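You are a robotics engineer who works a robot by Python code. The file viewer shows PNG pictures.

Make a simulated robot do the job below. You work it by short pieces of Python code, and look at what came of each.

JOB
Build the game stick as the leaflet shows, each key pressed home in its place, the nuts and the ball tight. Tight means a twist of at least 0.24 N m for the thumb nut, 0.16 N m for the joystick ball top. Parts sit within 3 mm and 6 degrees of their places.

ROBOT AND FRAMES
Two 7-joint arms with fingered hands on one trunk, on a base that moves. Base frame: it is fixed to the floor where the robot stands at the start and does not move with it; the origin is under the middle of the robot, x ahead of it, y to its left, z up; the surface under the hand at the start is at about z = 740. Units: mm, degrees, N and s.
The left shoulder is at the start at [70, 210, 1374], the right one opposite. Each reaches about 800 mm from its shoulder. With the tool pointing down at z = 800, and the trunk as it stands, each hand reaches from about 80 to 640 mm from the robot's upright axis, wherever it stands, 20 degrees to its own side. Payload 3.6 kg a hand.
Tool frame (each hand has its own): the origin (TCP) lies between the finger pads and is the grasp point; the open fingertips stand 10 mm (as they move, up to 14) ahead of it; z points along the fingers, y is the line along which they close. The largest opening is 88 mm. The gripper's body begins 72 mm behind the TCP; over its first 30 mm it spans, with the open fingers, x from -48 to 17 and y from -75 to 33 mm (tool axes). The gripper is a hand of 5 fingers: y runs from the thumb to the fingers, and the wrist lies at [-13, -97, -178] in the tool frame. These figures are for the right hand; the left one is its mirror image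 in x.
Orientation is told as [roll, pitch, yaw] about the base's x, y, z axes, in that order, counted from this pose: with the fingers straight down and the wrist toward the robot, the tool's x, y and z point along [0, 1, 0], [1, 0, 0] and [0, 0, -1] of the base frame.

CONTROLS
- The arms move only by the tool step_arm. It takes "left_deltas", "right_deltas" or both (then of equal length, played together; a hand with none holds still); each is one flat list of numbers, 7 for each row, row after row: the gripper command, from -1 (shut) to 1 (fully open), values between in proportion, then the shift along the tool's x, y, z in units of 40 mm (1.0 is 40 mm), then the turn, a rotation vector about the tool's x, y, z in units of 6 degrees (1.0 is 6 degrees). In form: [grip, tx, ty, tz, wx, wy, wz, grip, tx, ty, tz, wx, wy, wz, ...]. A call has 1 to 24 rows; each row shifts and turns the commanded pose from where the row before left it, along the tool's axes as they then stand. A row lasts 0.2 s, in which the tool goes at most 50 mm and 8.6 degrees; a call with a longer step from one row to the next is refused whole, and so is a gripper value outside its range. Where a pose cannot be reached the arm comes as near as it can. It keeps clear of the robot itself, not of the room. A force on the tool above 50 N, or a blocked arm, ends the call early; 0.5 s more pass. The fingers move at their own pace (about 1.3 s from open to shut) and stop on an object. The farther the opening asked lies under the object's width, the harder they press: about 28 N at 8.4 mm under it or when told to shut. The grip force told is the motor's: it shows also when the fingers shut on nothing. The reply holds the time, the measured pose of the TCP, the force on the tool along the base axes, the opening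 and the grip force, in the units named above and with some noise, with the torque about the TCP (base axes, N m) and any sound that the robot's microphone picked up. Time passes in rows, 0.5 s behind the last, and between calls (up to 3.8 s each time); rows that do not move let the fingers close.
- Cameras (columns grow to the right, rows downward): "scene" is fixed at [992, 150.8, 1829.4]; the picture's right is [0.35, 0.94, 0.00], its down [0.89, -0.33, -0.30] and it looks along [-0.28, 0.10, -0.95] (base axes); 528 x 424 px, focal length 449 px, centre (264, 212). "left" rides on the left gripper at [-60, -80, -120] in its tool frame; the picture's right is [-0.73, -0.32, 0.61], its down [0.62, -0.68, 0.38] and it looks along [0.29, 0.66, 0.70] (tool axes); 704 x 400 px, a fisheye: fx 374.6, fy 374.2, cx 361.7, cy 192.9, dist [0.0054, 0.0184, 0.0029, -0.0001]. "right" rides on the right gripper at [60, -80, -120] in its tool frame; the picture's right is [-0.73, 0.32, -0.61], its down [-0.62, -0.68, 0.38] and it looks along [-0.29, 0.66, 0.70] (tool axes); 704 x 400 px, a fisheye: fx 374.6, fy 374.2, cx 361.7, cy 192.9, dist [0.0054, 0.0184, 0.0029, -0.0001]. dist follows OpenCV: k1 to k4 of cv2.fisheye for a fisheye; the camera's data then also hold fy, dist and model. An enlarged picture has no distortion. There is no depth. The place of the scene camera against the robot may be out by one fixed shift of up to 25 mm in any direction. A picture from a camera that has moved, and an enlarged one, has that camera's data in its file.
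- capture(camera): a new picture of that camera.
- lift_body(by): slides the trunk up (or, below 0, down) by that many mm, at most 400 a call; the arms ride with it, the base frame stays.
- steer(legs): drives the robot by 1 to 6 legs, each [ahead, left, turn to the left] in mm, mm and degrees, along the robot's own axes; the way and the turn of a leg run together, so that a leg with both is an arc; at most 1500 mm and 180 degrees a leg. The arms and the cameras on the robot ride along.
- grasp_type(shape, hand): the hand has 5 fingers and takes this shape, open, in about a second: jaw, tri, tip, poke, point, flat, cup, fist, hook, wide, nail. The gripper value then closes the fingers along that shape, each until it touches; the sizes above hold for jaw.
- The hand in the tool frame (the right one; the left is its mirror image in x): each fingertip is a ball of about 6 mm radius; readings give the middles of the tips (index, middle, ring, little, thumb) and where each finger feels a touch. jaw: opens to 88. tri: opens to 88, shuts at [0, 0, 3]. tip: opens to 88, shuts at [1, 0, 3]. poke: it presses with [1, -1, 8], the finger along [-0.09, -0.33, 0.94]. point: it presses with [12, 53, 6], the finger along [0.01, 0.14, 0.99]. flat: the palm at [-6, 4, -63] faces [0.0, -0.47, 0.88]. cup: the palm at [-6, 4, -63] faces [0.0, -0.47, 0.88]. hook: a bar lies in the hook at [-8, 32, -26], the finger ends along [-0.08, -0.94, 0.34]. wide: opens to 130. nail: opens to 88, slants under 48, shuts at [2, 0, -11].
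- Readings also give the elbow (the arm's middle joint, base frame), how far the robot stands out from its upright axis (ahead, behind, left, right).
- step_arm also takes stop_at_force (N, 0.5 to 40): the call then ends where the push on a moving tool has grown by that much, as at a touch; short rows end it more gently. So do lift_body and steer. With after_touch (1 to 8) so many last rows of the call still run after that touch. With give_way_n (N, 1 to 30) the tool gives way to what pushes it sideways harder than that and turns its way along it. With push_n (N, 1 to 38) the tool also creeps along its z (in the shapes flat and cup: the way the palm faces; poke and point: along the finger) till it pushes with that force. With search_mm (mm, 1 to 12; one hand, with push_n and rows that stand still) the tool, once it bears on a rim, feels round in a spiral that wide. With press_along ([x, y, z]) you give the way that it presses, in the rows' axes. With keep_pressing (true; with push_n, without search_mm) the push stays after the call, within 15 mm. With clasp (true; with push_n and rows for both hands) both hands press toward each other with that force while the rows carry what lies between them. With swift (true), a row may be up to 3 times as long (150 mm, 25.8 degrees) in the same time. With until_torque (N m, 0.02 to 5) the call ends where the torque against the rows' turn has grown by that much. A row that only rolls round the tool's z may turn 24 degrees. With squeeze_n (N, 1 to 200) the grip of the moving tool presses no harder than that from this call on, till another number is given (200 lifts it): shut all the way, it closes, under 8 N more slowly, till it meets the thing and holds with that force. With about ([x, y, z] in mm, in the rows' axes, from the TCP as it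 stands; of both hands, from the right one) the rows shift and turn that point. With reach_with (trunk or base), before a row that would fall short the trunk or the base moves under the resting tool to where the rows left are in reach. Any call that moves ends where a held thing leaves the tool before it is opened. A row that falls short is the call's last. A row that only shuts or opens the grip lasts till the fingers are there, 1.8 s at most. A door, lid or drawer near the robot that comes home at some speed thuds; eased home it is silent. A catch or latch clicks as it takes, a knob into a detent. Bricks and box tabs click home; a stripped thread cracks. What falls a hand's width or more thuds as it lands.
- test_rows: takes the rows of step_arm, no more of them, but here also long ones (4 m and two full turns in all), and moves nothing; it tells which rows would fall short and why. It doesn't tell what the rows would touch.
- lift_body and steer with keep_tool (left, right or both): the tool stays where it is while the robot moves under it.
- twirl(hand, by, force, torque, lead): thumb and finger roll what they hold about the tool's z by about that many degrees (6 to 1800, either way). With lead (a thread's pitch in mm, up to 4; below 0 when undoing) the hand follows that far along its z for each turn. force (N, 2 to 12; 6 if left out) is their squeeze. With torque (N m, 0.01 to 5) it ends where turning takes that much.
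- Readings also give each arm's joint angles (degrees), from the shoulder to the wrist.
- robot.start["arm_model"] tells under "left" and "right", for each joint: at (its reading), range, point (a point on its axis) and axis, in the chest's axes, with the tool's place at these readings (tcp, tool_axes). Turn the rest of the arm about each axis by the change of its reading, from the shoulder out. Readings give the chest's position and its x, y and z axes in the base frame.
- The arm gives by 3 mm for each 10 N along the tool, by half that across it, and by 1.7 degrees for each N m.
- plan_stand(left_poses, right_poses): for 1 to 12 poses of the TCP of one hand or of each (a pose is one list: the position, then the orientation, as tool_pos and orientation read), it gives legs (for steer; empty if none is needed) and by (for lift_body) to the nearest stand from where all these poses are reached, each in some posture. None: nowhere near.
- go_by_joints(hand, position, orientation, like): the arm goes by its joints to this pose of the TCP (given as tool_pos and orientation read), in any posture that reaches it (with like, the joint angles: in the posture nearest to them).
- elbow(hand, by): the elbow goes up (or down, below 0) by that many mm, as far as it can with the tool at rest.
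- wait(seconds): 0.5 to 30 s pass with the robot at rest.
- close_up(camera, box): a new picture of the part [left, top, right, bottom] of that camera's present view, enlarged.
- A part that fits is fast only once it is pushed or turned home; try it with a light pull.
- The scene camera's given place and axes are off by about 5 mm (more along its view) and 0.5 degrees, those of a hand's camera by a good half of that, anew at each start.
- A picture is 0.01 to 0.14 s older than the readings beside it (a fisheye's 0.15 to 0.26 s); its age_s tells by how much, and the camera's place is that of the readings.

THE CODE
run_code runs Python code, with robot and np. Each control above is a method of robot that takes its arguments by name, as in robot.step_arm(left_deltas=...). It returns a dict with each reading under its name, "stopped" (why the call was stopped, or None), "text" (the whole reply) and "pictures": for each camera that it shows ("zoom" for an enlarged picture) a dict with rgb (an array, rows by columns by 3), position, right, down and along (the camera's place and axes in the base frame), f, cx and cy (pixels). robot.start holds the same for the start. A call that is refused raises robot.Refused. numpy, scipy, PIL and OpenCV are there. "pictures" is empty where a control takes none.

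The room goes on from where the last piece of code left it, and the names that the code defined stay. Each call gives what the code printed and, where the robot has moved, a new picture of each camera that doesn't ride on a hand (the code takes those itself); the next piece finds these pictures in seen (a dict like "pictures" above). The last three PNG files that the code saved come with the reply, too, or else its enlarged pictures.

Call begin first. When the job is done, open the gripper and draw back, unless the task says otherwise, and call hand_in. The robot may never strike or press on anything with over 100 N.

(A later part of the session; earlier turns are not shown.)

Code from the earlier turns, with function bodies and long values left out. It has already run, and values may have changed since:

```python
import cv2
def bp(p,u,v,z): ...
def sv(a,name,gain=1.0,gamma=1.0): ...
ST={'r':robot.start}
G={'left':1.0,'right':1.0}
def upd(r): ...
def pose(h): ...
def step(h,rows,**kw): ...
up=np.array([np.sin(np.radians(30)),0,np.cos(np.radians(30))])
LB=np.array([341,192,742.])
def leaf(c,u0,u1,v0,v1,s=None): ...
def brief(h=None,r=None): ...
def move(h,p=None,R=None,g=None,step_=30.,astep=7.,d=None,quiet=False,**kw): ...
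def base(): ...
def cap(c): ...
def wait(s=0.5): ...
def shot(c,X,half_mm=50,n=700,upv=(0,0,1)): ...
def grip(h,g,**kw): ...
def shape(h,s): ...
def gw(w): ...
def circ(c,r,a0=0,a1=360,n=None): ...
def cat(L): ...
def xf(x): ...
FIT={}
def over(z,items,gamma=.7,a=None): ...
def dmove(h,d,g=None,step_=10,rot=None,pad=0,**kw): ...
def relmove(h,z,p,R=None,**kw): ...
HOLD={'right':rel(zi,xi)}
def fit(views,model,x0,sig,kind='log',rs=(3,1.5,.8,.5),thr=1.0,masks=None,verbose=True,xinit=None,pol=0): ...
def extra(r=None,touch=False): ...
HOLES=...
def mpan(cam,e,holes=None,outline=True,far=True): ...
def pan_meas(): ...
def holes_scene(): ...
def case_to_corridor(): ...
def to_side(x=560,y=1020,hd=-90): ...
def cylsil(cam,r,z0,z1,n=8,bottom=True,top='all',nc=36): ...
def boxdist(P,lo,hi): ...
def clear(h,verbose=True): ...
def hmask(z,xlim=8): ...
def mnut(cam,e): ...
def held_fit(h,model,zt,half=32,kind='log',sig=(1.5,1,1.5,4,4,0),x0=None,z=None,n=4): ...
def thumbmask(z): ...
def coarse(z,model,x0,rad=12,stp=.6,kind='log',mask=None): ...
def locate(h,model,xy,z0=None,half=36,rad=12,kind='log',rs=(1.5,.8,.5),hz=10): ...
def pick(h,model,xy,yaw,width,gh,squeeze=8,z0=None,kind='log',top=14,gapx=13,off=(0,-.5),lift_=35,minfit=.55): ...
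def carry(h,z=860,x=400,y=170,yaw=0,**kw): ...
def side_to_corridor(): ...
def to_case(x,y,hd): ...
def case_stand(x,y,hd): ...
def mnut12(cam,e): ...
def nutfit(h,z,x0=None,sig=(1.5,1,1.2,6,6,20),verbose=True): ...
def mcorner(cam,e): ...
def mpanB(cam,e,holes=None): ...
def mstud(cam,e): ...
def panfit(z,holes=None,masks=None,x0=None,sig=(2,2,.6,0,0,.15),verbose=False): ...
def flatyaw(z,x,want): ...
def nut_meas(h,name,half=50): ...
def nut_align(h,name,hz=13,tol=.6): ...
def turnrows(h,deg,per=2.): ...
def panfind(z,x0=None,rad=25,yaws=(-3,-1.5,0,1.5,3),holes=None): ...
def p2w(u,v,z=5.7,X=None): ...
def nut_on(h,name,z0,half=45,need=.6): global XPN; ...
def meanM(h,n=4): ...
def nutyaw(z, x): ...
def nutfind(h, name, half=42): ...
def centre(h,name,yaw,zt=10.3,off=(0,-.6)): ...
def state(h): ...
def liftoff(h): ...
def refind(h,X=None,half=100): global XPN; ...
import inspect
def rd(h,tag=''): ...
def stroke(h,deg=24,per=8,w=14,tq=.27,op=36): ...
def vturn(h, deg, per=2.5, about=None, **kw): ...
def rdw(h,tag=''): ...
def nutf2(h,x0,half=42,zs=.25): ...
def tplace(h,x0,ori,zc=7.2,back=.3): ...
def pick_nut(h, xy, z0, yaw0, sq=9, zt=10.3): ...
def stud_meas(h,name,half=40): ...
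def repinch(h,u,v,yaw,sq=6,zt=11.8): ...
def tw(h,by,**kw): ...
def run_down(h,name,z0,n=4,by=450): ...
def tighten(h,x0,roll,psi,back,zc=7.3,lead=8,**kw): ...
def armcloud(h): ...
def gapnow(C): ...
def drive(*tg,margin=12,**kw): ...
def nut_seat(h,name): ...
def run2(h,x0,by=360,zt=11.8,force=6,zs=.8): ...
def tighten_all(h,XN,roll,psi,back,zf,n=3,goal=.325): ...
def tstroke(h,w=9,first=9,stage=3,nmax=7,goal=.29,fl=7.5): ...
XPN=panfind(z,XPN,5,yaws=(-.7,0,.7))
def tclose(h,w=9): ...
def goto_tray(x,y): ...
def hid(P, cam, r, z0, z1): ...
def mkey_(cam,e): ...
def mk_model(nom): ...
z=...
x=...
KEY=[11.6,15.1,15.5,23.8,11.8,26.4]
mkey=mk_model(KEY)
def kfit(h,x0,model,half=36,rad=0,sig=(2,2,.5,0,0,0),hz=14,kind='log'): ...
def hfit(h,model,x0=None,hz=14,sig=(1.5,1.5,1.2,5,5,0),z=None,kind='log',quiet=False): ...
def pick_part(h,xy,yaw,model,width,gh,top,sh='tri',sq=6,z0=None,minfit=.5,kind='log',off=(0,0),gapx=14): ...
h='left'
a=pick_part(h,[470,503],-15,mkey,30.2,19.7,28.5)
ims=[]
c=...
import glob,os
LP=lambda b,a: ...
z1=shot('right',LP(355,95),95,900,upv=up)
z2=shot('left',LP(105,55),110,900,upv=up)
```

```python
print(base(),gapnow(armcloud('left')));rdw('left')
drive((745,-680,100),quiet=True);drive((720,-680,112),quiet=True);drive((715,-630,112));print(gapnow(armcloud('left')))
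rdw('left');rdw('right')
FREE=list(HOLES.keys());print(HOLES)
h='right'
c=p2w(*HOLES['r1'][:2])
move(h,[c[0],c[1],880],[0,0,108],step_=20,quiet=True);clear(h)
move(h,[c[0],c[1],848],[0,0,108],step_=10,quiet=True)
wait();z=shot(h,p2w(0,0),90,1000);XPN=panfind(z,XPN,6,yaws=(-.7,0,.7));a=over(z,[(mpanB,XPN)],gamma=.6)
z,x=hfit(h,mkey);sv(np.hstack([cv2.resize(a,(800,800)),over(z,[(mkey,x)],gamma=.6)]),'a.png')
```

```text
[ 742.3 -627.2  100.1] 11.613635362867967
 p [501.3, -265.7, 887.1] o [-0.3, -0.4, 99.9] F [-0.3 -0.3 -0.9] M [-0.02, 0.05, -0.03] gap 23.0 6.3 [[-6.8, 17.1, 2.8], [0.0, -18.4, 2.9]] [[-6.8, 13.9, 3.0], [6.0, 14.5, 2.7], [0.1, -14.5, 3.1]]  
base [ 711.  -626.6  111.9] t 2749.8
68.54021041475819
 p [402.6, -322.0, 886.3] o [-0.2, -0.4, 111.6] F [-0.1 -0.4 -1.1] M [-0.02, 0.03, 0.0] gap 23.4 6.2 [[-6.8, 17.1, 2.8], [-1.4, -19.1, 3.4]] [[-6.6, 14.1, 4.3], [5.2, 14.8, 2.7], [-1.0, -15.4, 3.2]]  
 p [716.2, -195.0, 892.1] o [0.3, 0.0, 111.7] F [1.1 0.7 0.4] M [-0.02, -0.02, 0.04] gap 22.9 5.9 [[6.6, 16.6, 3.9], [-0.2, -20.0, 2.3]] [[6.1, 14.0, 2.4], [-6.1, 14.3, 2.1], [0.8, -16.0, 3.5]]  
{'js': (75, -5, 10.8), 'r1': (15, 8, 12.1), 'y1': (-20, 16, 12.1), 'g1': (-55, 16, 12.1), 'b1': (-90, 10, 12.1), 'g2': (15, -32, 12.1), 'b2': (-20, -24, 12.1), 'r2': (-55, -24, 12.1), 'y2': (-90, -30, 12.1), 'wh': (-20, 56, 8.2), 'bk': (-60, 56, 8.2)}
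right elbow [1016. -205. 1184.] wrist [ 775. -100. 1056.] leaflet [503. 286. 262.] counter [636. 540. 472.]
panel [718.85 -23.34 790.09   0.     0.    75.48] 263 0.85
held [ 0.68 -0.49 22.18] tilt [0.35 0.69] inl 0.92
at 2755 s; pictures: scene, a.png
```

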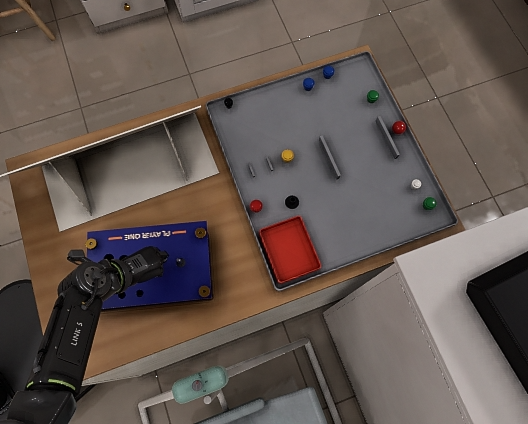

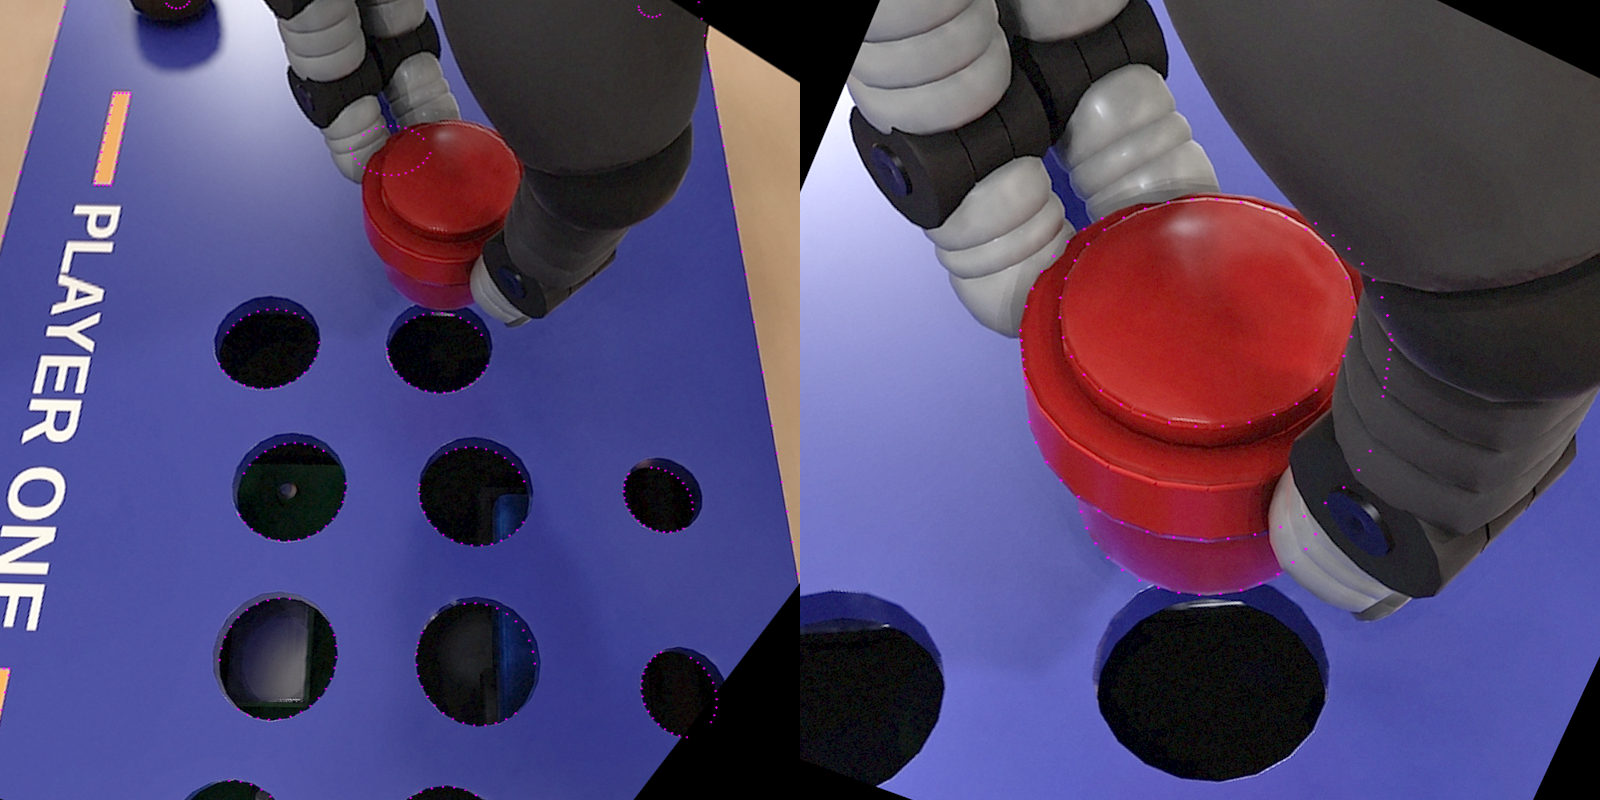

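```python
def keymask(z,xi,dims):
    p,R=xf(xi);cam=R.T@(z['position']-p);rb,rf,z1,z2,rc,z3=dims;tm=thumbmask(z)
    def f(P):
        Q=(P-p)@R;return hid(Q,cam,rb+1,0,z1)|hid(Q,cam,rf+1,z1,z3+2)|tm(P)
    return f
def key_meas(h,name,model,dims,half=48):
    u,v,r=HOLES[name];wait();z=shot(h,p2w(u,v)+[0,0,8],half,1000)
    z,xi=hfit(h,model,z=z,sig=(.8,.8,.3,3,3,0),quiet=True);ki=FIT['inl']
    hs=[k for k in FREE if k!='js']
    xp=fit(z,lambda c,e:mpanB(c,e,hs),XPN,(2,2,.6,0,0,.1),rs=(3,1.5,.8,.5),masks=[keymask(z,xi,dims)],verbose=False);pp,Rp=xf(xp)
    c=Rp.T@(xi[:3]-pp)-[u,-v,5.7]
    print('key-hole',c,'tilt',xi[3:5],'inl',round(ki,2),round(FIT['inl'],2),FIT['n'],'in hand',HOLD[h][0])
    if ki<.5 or FIT['inl']<.4:sv(over(z,[(lambda c,e:mpanB(c,e,hs),xp),(model,xi)],gamma=.6),'a.png');raise RuntimeError('poor fit')
    return z,xp,xi,c
def key_in(h,name,model,dims,depth=7.5):
    for tr in range(5):
        for it in range(5):
            z,xp,xi,c=key_meas(h,name,model,dims);Rp=xf(xp)[1];e=np.hypot(*c[:2])
            if e<.55 and c[2]<7:break
            hz=4.0 if e<4 else max(c[2],8)
            dmove(h,-Rp@np.r_[c[:2],0]*(1 if e>3 else .8)+[0,0,(hz-c[2])*(abs(hz-c[2])>1.5)],step_=4,pad=1,stop_at_force=2.5)
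        r=dmove(h,[0,0,-(c[2]+depth)],step_=1.5,stop_at_force=2);rdw(h,'down')
        z,xp,xi,c=key_meas(h,name,model,dims)
        if c[2]<-2.5:break
        dmove(h,-xf(xp)[1]@np.r_[c[:2],0]*.7+[0,0,2.5],step_=2,pad=1)
    return over(z,[(lambda c,e:mpanB(c,e,FREE),xp),(model,xi)],gamma=.6),c
h='right'
a,c=key_in(h,'r1',mkey,KEY);sv(a,'a.png')
```

```text
key-hole [ 2.35  0.79 30.52] tilt [0.34 0.43] inl 0.87 1.0 90 in hand [ 0.6  -0.54 22.17]
key-hole [1.68 0.24 3.43] tilt [0.42 0.41] inl 0.92 0.94 74 in hand [ 0.63 -0.54 22.16]
key-hole [1.6  0.19 3.42] tilt [0.44 0.42] inl 0.92 0.92 73 in hand [ 0.64 -0.55 22.15]
key-hole [-1.12  0.07  4.13] tilt [0.41 0.38] inl 0.9 0.99 78 in hand [ 0.65 -0.55 22.14]
key-hole [-2.7   0.4   2.48] tilt [0.53 0.46] inl 0.9 0.33 25 in hand [ 0.64 -0.54 22.12]
Traceback (most recent call last):
  File "code219", line 29, in <module>
    a,c=key_in(h,'r1',mkey,KEY);sv(a,'a.png')
        ~~~~~~^^^^^^^^^^^^^^^^^
  File "code219", line 19, in key_in
    z,xp,xi,c=key_meas(h,name,model,dims);Rp=xf(xp)[1];e=np.hypot(*c[:2])
              ~~~~~~~~^^^^^^^^^^^^^^^^^^^
  File "code219", line 14, in key_meas
    if ki<.5 or FIT['inl']<.4:sv(over(z,[(lambda c,e:mpanB(c,e,hs),xp),(model,xi)],gamma=.6),'a.png');raise RuntimeError('poor fit')
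                                                                                                      ^^^^^^^^^^^^^^^^^^^^^^^^^^^^^^
RuntimeError: poor fit
at 2761 s; pictures: scene, a.png
```

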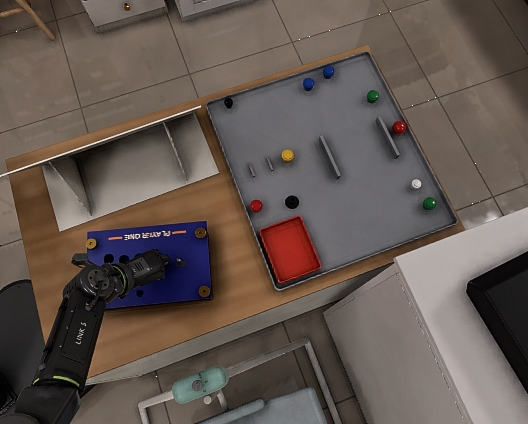

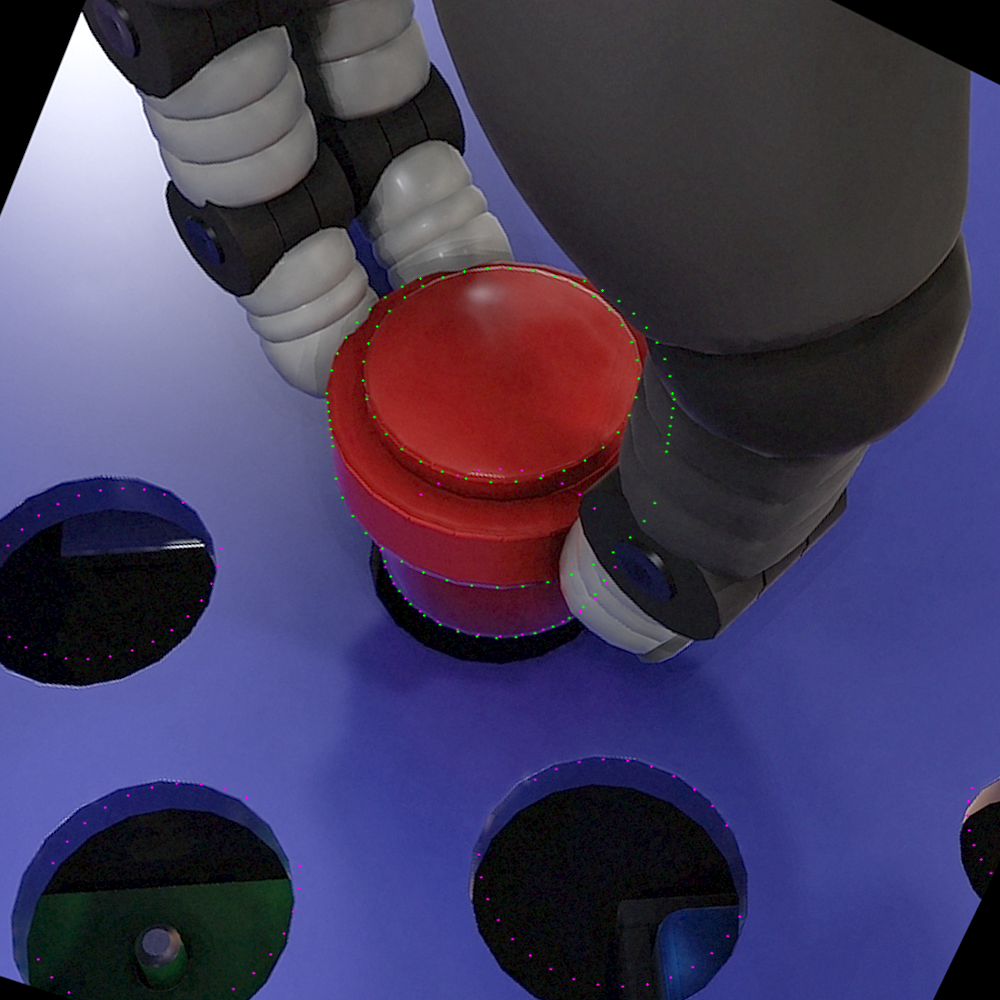

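```python
def key_meas(h,name,model,dims,half=48):
    u,v,r=HOLES[name];wait();z=shot(h,p2w(u,v)+[0,0,8],half,1000)
    z,xi=hfit(h,model,z=z,sig=(.8,.8,.3,3,3,0),quiet=True,kind=KIND.get(h,'log'));ki=FIT['inl']
    hs=[k for k in FREE if k!='js'];m=lambda c,e:mpanB(c,e,hs);best=None;mk=keymask(z,xi,dims)
    for d in([0,0],[2,0],[-2,0],[0,2],[0,-2]):
        xs=XPN.copy();xs[:2]+=d
        x=fit(z,m,XPN,(2,2,.6,0,0,.1),rs=(2,1.2,.8,.5),masks=[mk],xinit=xs,verbose=False)
        if best is None or FIT['n']>best[0]:best=(FIT['n'],x,FIT['inl'])
        if FIT['inl']>.9:break
    n,xp,pin=best;pp,Rp=xf(xp)
    c=Rp.T@(xi[:3]-pp)-[u,-v,5.7]
    print('key-hole',c,'tilt',xi[3:5],'inl',round(ki,2),round(pin,2),n,'in hand',HOLD[h][0])
    if ki<.5 or pin<.45:sv(over(z,[(m,xp),(model,xi)],gamma=.6),'a.png');raise RuntimeError('poor fit')
    return z,xp,xi,c
KIND={}
h='right'
a,c=key_in(h,'r1',mkey,KEY);sv(a,'a.png')
```

```text
key-hole [-0.23 -0.41  3.03] tilt [0.53 0.43] inl 0.9 0.93 70 in hand [ 0.64 -0.56 22.1 ]
down p [730.5, -10.0, 811.5] o [-0.1, 0.0, 107.9] F [-0.4 -0.2  0. ] M [0.02, -0.02, 0.03] gap 22.3 6.2 [[6.5, 15.9, 3.6], [-0.5, -19.1, 2.3]] [[6.3, 14.1, 3.4], [-5.4, 14.1, 2.9], [0.2, -15.6, 1.6]]  
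key-hole [ 0.57 -0.04 -5.91] tilt [-0.56  0.99] inl 0.88 0.97 73 in hand [ 0.53 -0.65 22.11]
at 2764 s; pictures: scene, a.png
```

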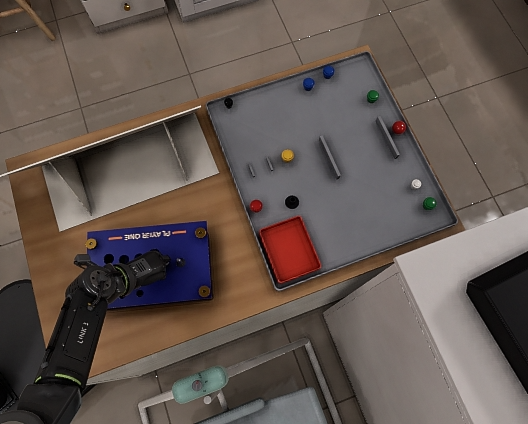

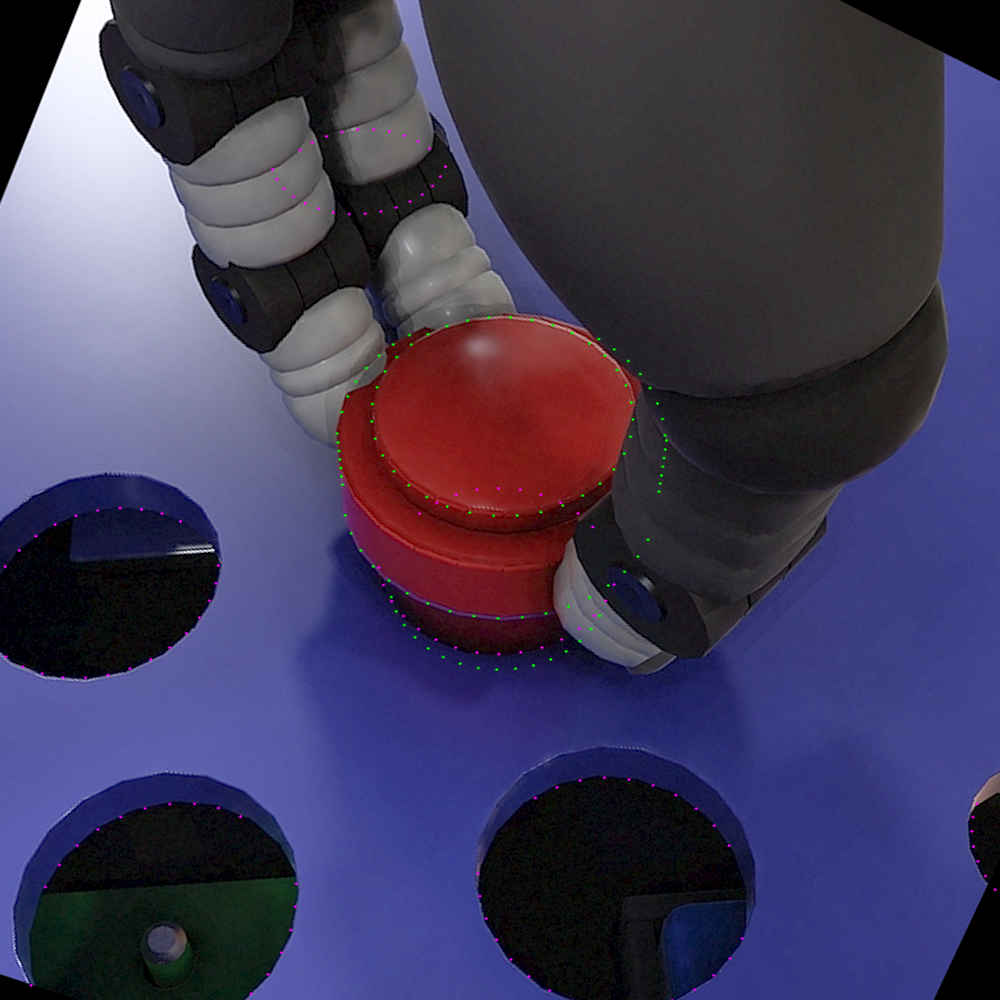

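```python
def mtop_(dims):
    rb,rf,z1,z2,rc,z3=dims
    def m(cam,e):
        a=np.degrees(np.arctan2(cam[1],cam[0]))
        P1,T1=cat(cylsil(cam,rf,z1,z2,7,top=None)+[circ([0,0,z2-.2],rf-.15,a+90,a+270,24)]);k=~hid(P1,cam,rc+.5,z2,z3+.5)
        return cat([(P1[k],T1[k]),circ([0,0,z3],rc,n=36)])
    return m
def key_gap(h,name,dims,half=55,kind='log',gaps=(0,2,4,6,8,10)):
    # height of the collar's underside over the panel
    u,v,r=HOLES[name];wait();z=shot(h,p2w(u,v)+[0,0,5],half,1000);hs=[k for k in FREE if k not in('js',name)];m=lambda c,e:mpanB(c,e,hs);best=None
    mk=keymask(z,np.r_[p2w(u,v)+[0,0,-dims[2]+3],0,0,0],dims)
    for d in([0,0],[2,0],[-2,0],[0,2],[0,-2]):
        xs=XPN.copy();xs[:2]+=d
        x=fit(z,m,XPN,(2,2,.6,0,0,.1),rs=(2,1.2,.8,.5),masks=[mk],xinit=xs,verbose=False)
        if best is None or FIT['n']>best[0]:best=(FIT['n'],x,FIT['inl'])
        if FIT['inl']>.9:break
    n,xp,pin=best;pp,Rp=xf(xp);mt=mtop_(dims);best=None
    for g in gaps:
        x0=np.r_[pp+Rp@[u,-v,5.7-dims[2]+g],0,0,0]
        x=fit(z,mt,x0,(.3,.3,4,1,1,0),rs=(1.2,.8,.4),masks=[thumbmask(z)],verbose=False,kind=kind)
        if best is None or FIT['n']>best[0]:best=(FIT['n'],x,FIT['inl'])
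    x=best[1];c=Rp.T@(x[:3]-pp)-[u,-v,5.7-dims[2]];print(name,'collar gap',round(c[2],2),'off',c[:2],'tilt',x[3:5],'inl',round(best[2],2),round(pin,2),n)
    return z,x,c[2],over(z,[(m,xp),(mt,x)],gamma=.6)
h='right'
dmove(h,[0,0,-1.5],step_=1.5,stop_at_force=2)
grip(h,gw(39));rdw(h,'open')
dmove(h,[0,0,22],step_=5)
z,x,gp_,a=key_gap(h,'r1',KEY);sv(a,'a.png')
```

```text
open p [732.4, -9.7, 809.7] o [-0.1, -0.1, 107.8] F [-0.1  0.   0.1] M [0.03, 0.0, -0.01] gap 39.2 0.1 [[7.2, 26.3, 3.2], [0.4, -26.3, 2.0]] []  
r1 collar gap 1.44 off [-0.12 -0.03] tilt [ 0.83 -0.26] inl 0.82 1.0 92
at 2769 s; pictures: scene, a.png
```

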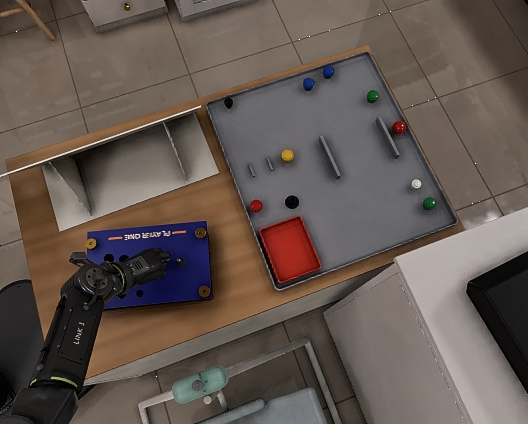

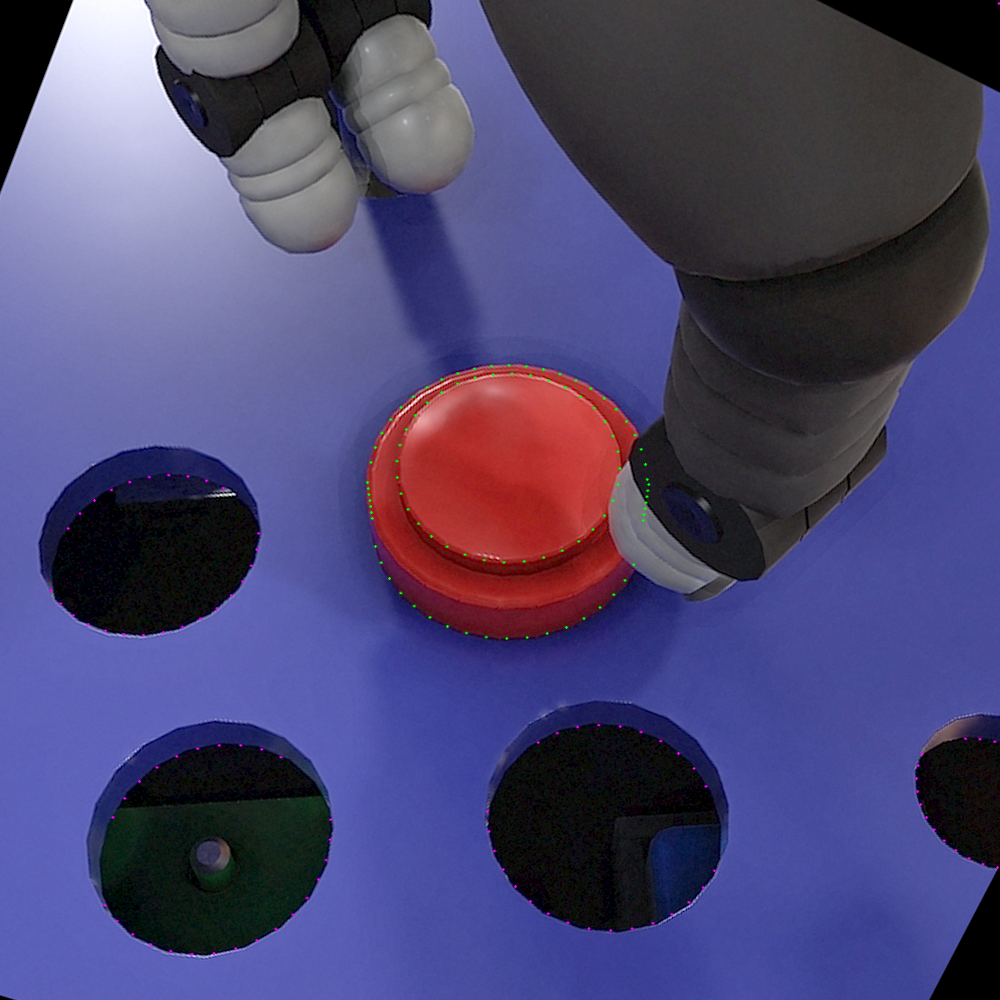

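```python
def key_press(h,z,x,top,forces=(10,18,26),w=3):
    grip(h,gw(w));R=pose(h)[1];tips=np.array(ST['r'][h+'_fingertips']);idx=[0,1,4] if ST['r'][h+'_shape']=='tri' else [0,4]
    cen=(tips[idx[:-1]].mean(0)+tips[4])/2*[1,1,0]
    relmove(h,z,x[:3]+[0,0,top+9+4]-R@cen,step_=6,pad=1,stop_at_force=3)
    dmove(h,[0,0,-9],step_=1.5,stop_at_force=2);rdw(h,'touch');heard=[]
    for f in forces:
        r=step(h,[[G[h],0,0,0,0,0,0]]*10,push_n=f);rdw(h,'push %d'%f);extra(r)
        if 'click' in r['text'].lower():heard.append(f);break
    dmove(h,[0,0,22],step_=5);extra();grip(h,gw(39));return heard
h='right'
print(key_press(h,z,x,28.5))
z,x,gp_,a=key_gap(h,'r1',KEY);sv(a,'a.png')
```

```text
touch p [732.1, -10.7, 817.9] o [-0.2, -0.1, 107.8] F [ 0.6 -0.1  0.9] M [0.01, 0.02, 0.03] gap 4.0 0.1 [[6.8, 6.3, 2.8], [0.3, -7.8, 1.9]] [[-3.5, 5.1, 9.0]] snap stopped in row 6 (right hand): the force on the tool changed by as much as was asked; the commanded pose now lies on the row's line, as far along as the tool got
push 10 p [730.2, -10.1, 818.1] o [-0.2, -0.3, 107.9] F [-0.2  1.2  8.5] M [0.0, -0.04, -0.01] gap 1.4 0.1 [[6.8, 6.3, 2.8], [0.4, -8.3, 2.8]] [[-4.6, 4.5, 9.2], [0.7, -9.8, 10.2]]  
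push 18 p [730.8, -11.2, 817.1] o [0.0, -0.3, 107.9] F [ 0.9  0.1 16.4] M [-0.06, 0.04, -0.01] gap 6.2 5.8 [[7.3, 7.9, 2.9], [-0.8, -7.5, 2.7]] [[3.9, 8.4, 8.9], [1.2, -11.0, 8.7]]  
push 26 p [730.5, -11.3, 816.9] o [0.0, -0.6, 107.9] F [ 2.4  0.3 24.8] M [0.0, 0.03, 0.0] gap 6.7 6.1 [[7.3, 7.9, 2.9], [0.3, -7.9, 1.1]] [[3.9, 9.8, 9.1], [2.1, -11.4, 8.7]]  
  >> stopped in row 5 (right hand): the held thing left the tool; the commanded pose is now the measured one
[]
r1 collar gap 1.05 off [-0.13  0.04] tilt [ 0.77 -0.33] inl 0.85 0.99 91
at 2783 s; pictures: scene, a.png
```

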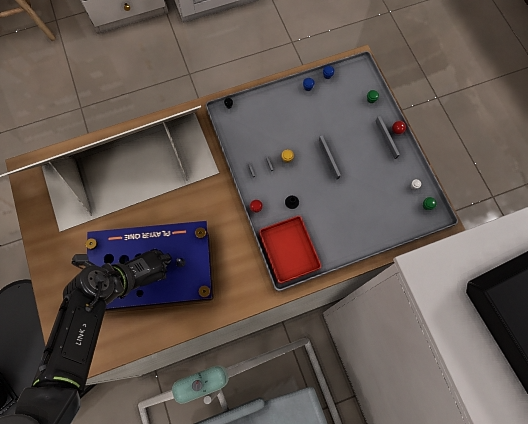

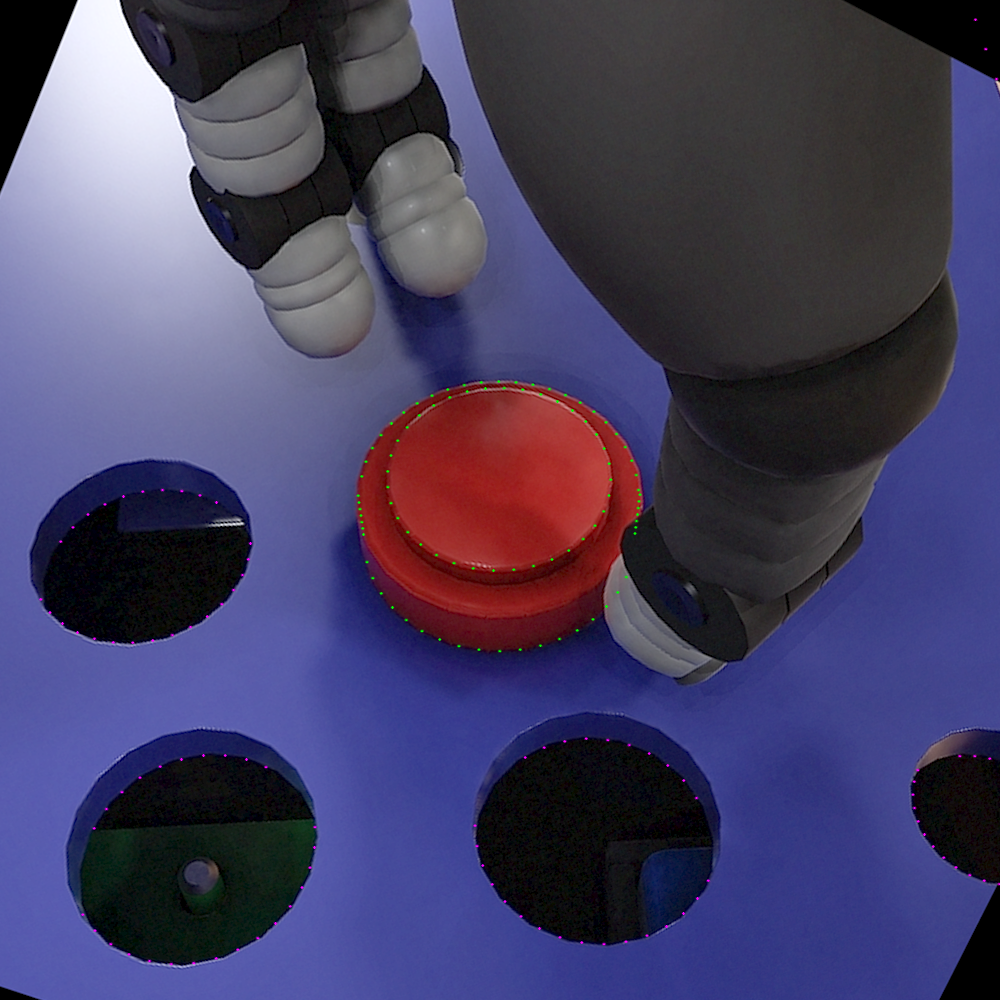

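```python
def up_to(h,zz,step_=5):
    for k in range(4):
        d=zz-pose(h)[0][2]
        if d<2.5:break
        dmove(h,[0,0,d],step_=step_)
def pull_test(h,z,x,gh,w,sq=6):
    R=pose(h)[1]
    relmove(h,z,x[:3]+[0,0,gh+2.6],step_=3,stop_at_force=2,pad=1)
    grip(h,-1,squeeze_n=sq);rdw(h,'shut')
    r=dmove(h,[0,0,4],step_=1,stop_at_force=2.5);rdw(h,'pull')
    grip(h,gw(w));up_to(h,832)
h='right'
pull_test(h,z,x,21,39)
z,x,gp_,a=key_gap(h,'r1',KEY);sv(a,'a.png')
```

```text
shut p [730.0, -12.5, 806.9] o [-0.1, -0.1, 108.0] F [-0.2  0.7  2.6] M [-0.03, -0.04, -0.01] gap 15.7 5.7 [[8.1, 14.2, 4.7], [-0.1, -17.6, 3.3]] [[7.3, 13.3, 4.8], [-4.5, 17.3, 9.5], [-0.1, -15.2, 2.7]]  
pull p [728.8, -13.1, 806.9] o [-0.1, 0.0, 108.0] F [-4.1  1.   0. ] M [0.04, 0.02, 0.0] gap 13.1 5.6 [[9.1, 11.8, 4.3], [2.4, -14.1, 3.0]] [[7.1, 12.5, 5.7], [-6.8, 16.5, 4.9], [2.2, -13.5, 2.7]]  stopped in row 2 (right hand): the force on the tool changed by as much as was asked; the commanded pose now lies on the row's line, as far along as the tool got
r1 collar gap 1.16 off [-0.14  0.02] tilt [ 0.94 -0.42] inl 0.83 0.98 91
at 2792 s; pictures: scene, a.png
```

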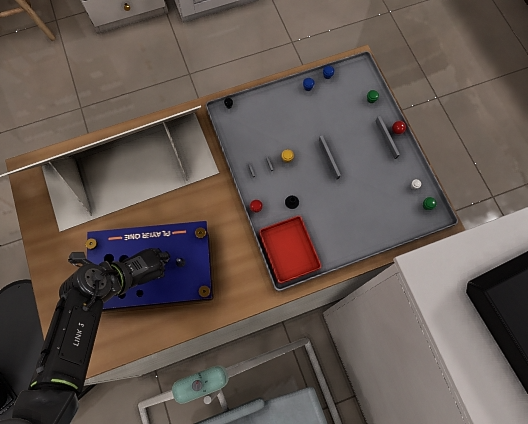

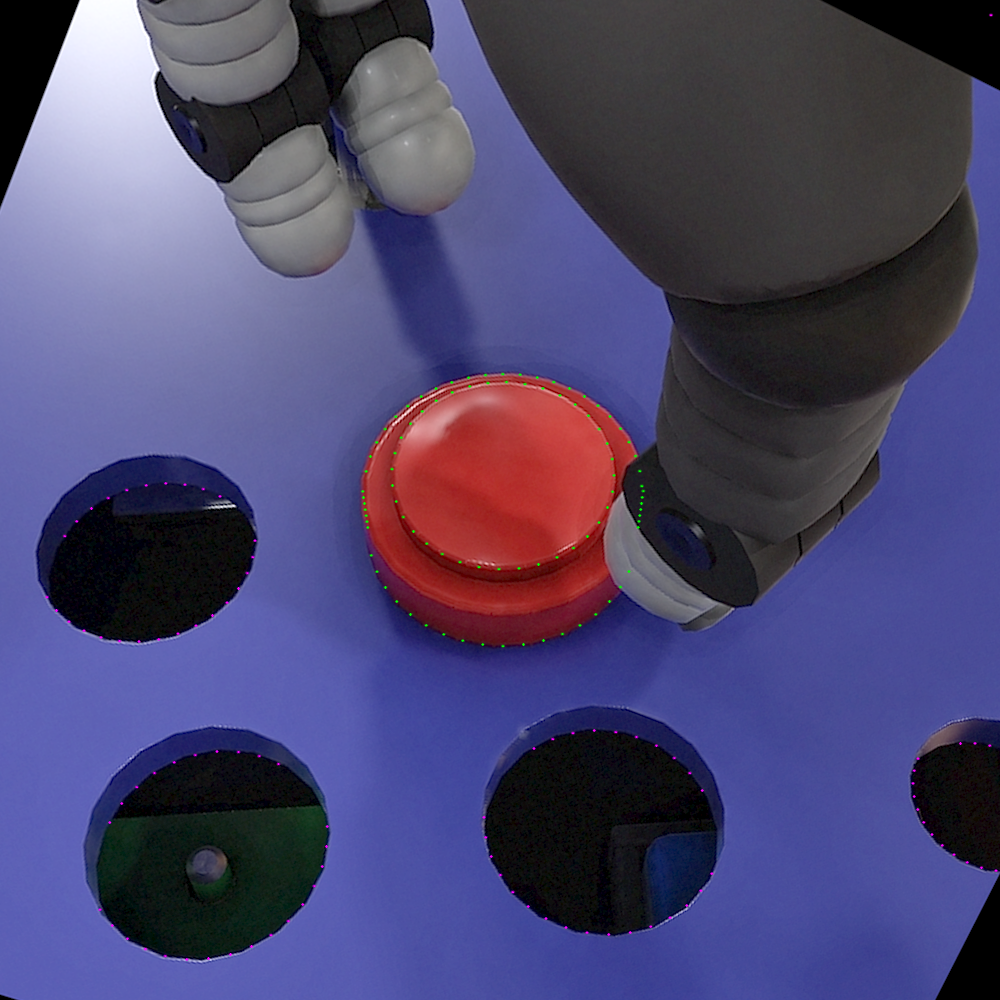

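```python
h='right'
up_to(h,850);shape(h,'tip');grip(h,gw(42))
z,x,gp_,a=key_gap(h,'r1',KEY)
relmove(h,z,x[:3]+[0,0,40],step_=6,pad=1)
z,x,gp_,a=key_gap(h,'r1',KEY)
relmove(h,z,x[:3]+[0,0,20],step_=2,stop_at_force=2,pad=1);rdw(h,'low')
grip(h,-1,squeeze_n=6);rdw(h,'shut')
for k in range(4):
    dmove(h,[0,0,1.5],step_=1.5,pad=3);rdw(h,'pull')
    if ST['r'][h+'_mean force'][2]<-2.2:break
wait();z=shot(h,x[:3]+[0,0,20],40,700);b=z['rgb']
grip(h,gw(42));up_to(h,832)
z,x,gp_,a=key_gap(h,'r1',KEY);sv(np.hstack([b,cv2.resize(a,(700,700))]),'a.png');rdw('left')
```

```text
r1 collar gap 1.28 off [-0.14  0.04] tilt [ 0.82 -0.33] inl 0.85 0.99 92
r1 collar gap 0.93 off [-0.11  0.07] tilt [ 0.61 -0.28] inl 0.97 0.99 91
low p [730.7, -10.5, 804.0] o [-0.1, -0.7, 107.9] F [ 1.6 -1.9 17.6] M [0.65, 0.37, 0.0] gap 43.3 0.1 [[-0.3, 27.9, 3.6], [0.7, -29.5, 2.6]] [[4.4, 30.1, 8.9]]  
shut p [731.2, -10.7, 805.3] o [-0.1, -0.7, 107.7] F [ 0.8  0.5 11.1] M [0.25, 0.05, -0.13] gap 36.4 0.0 [[0.2, 21.7, 3.2], [1.6, -29.2, 1.7]] []  
pull p [733.2, -8.8, 806.2] o [-0.2, -0.6, 107.5] F [ 6.4  5.4 11.8] M [0.1, 0.0, -0.12] gap 18.9 6.1 [[-0.4, 13.4, 3.9], [-0.2, -19.0, 2.2]] [[0.0, 13.0, 4.6], [0.7, -17.1, 2.2]]  
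pull p [729.2, -8.5, 812.2] o [-0.1, -0.9, 108.0] F [-0.   4.9 12.2] M [0.23, 0.08, 0.04] gap 16.2 5.9 [[0.0, 11.4, 5.2], [0.3, -17.4, 1.6]] [[-1.1, 10.8, 7.4], [-3.5, -17.5, 9.0]]  
pull p [729.3, -8.7, 812.2] o [-0.1, -0.9, 108.1] F [-0.5  6.7 16.3] M [0.25, 0.08, 0.03] gap 16.0 6.0 [[0.0, 11.4, 5.2], [0.3, -17.4, 1.6]] [[-0.9, 12.1, 7.9], [-4.1, -18.1, 8.3]]  
pull p [729.4, -8.9, 812.3] o [0.0, -0.7, 108.1] F [-3.1  6.4 11.8] M [0.22, 0.06, 0.07] gap 16.3 6.5 [[0.0, 12.4, 3.9], [0.3, -17.4, 1.6]] [[-0.5, 12.4, 8.6], [-4.2, -18.6, 8.9]]  
r1 collar gap 0.99 off [-0.13  0.03] tilt [ 0.7  -0.31] inl 0.82 0.98 92
 p [402.5, -321.0, 885.8] o [-0.2, -0.3, 111.6] F [-0.1 -0.1 -0.2] M [-0.02, 0.0, -0.02] gap 0.0 5.7 [[-6.8, 0.9, 2.6], [-1.3, 2.0, 0.4]] []
at 2820 s; pictures: scene, a.png
```

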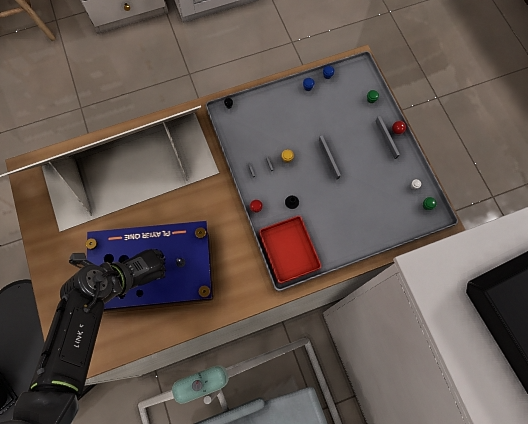

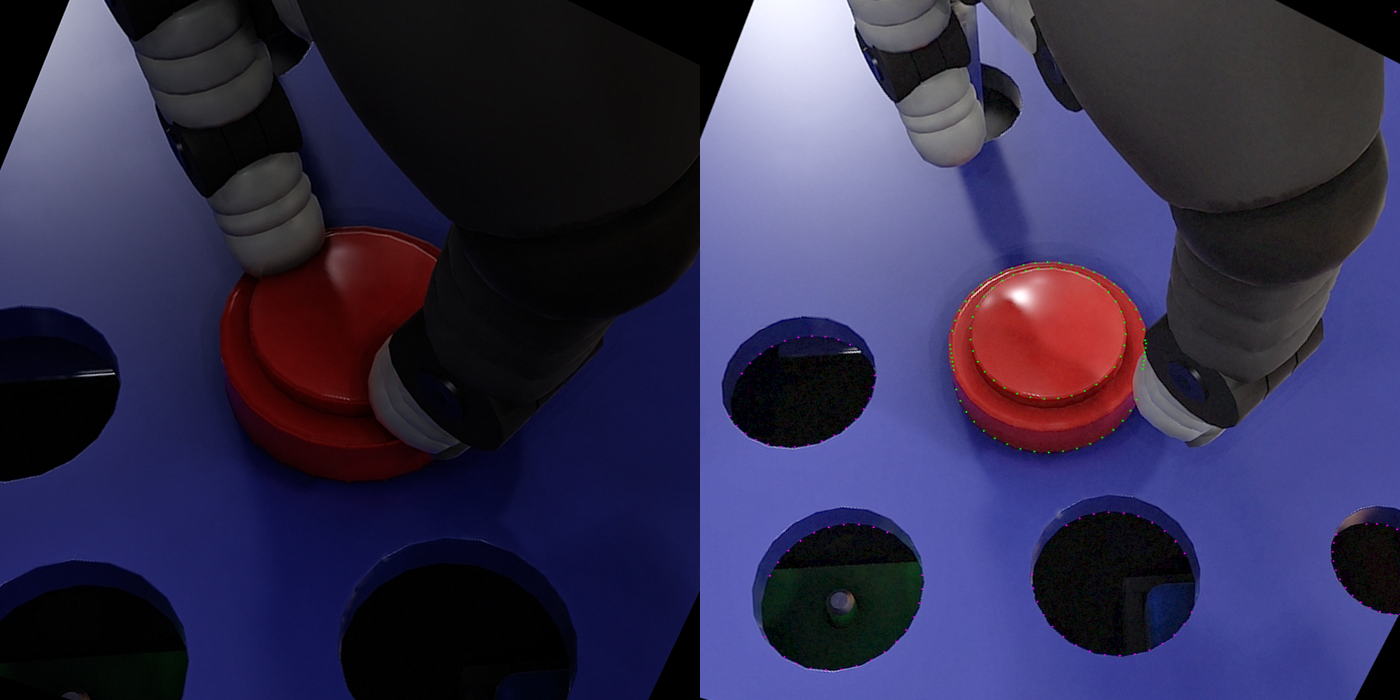

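```python
grip('left',gw(44));wait()
P=cap('left');Q=cap('right');sv(np.vstack([over(P,[],gamma=.7),over(Q,[],gamma=.7)]),'a.png');print(ST['r']['text'])
```

```text
t: 2825.1
left_tool_pos: [403.8, -320.8, 887.1]
left_orientation: [-0.2, -0.3, 111.6]
left_contact_force: [0.7, -0.2, -0.6]
left_mean force: [0.46, 0.11, 0.0]
left_moment: [-0.01, -0.04, -0.02]
left_finger_gap: 43.1
left_gripper_force: 0.0
left_shape: tri
left_fingertips: [[-7.0, 27.6, 3.3], [7.7, 28.1, 2.7], [20.8, -6.4, -46.3], [30.9, -6.2, -52.2], [-0.3, -28.8, 1.9]]
left_joint angles: [64.0, 61.1, -94.2, 138.7, 23.5, -77.4, 86.9]
left_elbow: [199.7, -592.1, 1119.5]
right_tool_pos: [731.4, -11.2, 831.9]
right_orientation: [0.1, 0.1, 108.2]
right_contact_force: [0.4, 0.3, -0.6]
right_mean force: [-0.21, -0.06, 0.14]
right_moment: [0.0, -0.01, 0.03]
right_finger_gap: 41.8
right_gripper_force: 0.0
right_shape: tip
right_fingertips: [[-0.1, 27.2, 3.8], [-6.3, -2.5, -38.7], [-21.0, -6.1, -45.9], [-30.4, -7.4, -51.9], [-0.2, -27.9, 3.5]]
right_joint angles: [82.2, 50.7, -114.1, 97.7, 37.0, -46.2, 81.0]
right_elbow: [1008.4, -207.5, 1158.4]
trunk travel left (down, up): [-733.0, 207.0]
robot x, y, heading: [711.0, -626.6, 111.9]
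stands out: [609.0, 267.0, 527.0, 506.0]
chest position: [711.3, -624.6, 1197.3]
chest axes: [[-0.3735, 0.9276, -0.0026], [-0.9276, -0.3735, 0.0], [-0.0009, 0.0024, 1.0]]
stops so far: 4
at 2825 s; pictures: scene, a.png
```

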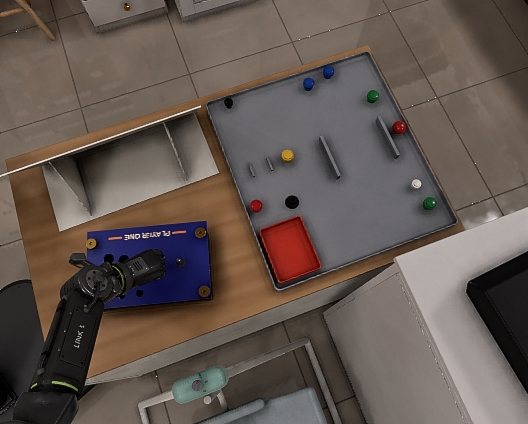

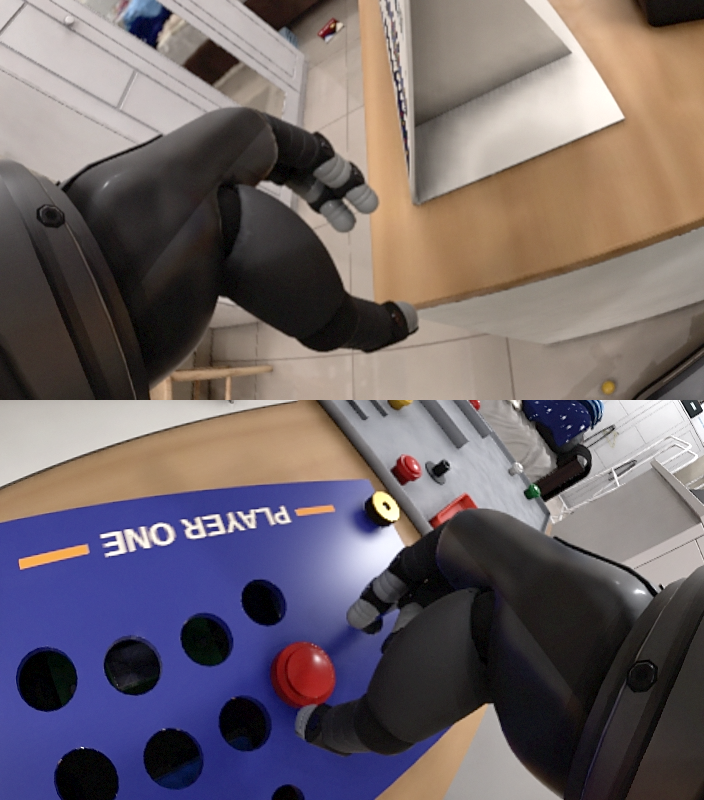

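```python
X=bp(P,609,386,12);print(X)
z=shot('left',X,90,800);sv(over(z,[],gamma=.7),'a.png')
```

```text
[ 454.78 -442.55   12.  ]
at 2825 s; pictures: a.png
```

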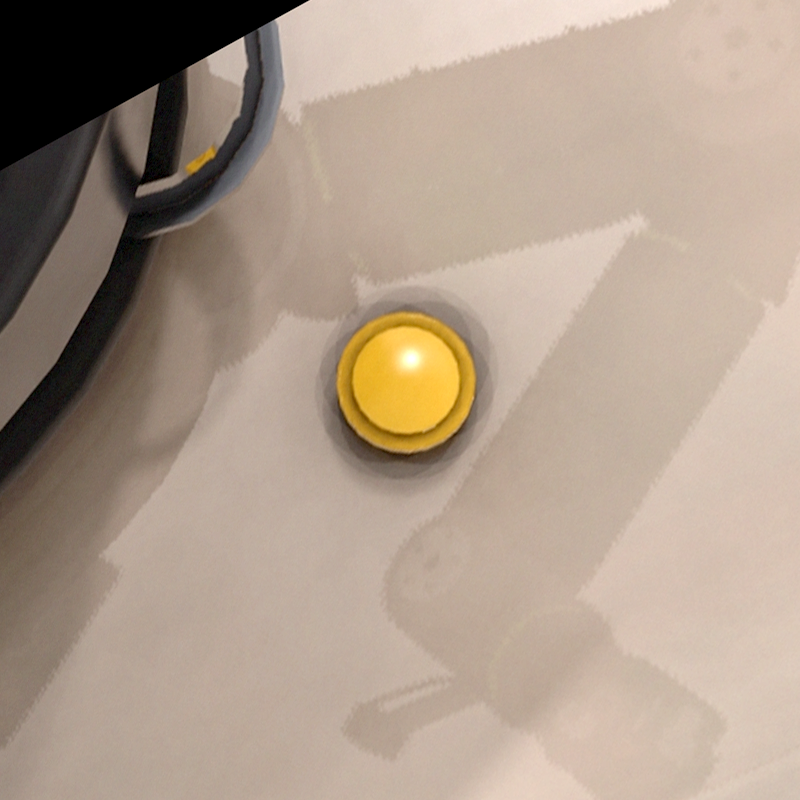

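```python
_upd0=upd if '_upd0' not in globals() else _upd0
SOUNDS=[]
def upd(r):
    if r.get('heard'):SOUNDS.append((r['t'],r['heard']));print('  ** heard',r['heard'],'at',r['t'])
    return _upd0(r)
FREE.remove('r1')
h='right'
up_to(h,880,10);shape(h,'tri');grip(h,gw(44));carry(h,z=890,quiet=True)
shape('left','tip');grip('left',gw(30))
drive((790,-800,112),quiet=True);drive((790,-900,112),quiet=True);drive((790,-900,90),quiet=True);drive((270,-905,90))
wait();z=shot(h,[454,-443,12],90,600);sv(over(z,[],gamma=.7),'a.png');brief()
```

```text
base [ 269.4 -907.4   89.5] t 2842.9
left pos [100.7, -504.3, 886.8] ori [-0.3, -0.2, 89.4] F [-0.8, -0.7, -0.2] M [0.0, -0.01, 0.0] gap 32.7 gf 0.0 q [63, 61, -94, 138, 23, -77, 86] | t 2843.5
right pos [443.9, -505.0, 887.4] ori [-0.2, -0.3, 89.4] F [-0.1, 0.5, -0.3] M [0.02, 0.0, 0.03] gap 44.1 gf 0.1 q [85, 56, -117, 137, 24, -73, 98] | t 2843.5
at 2843 s; pictures: scene, a.png
```

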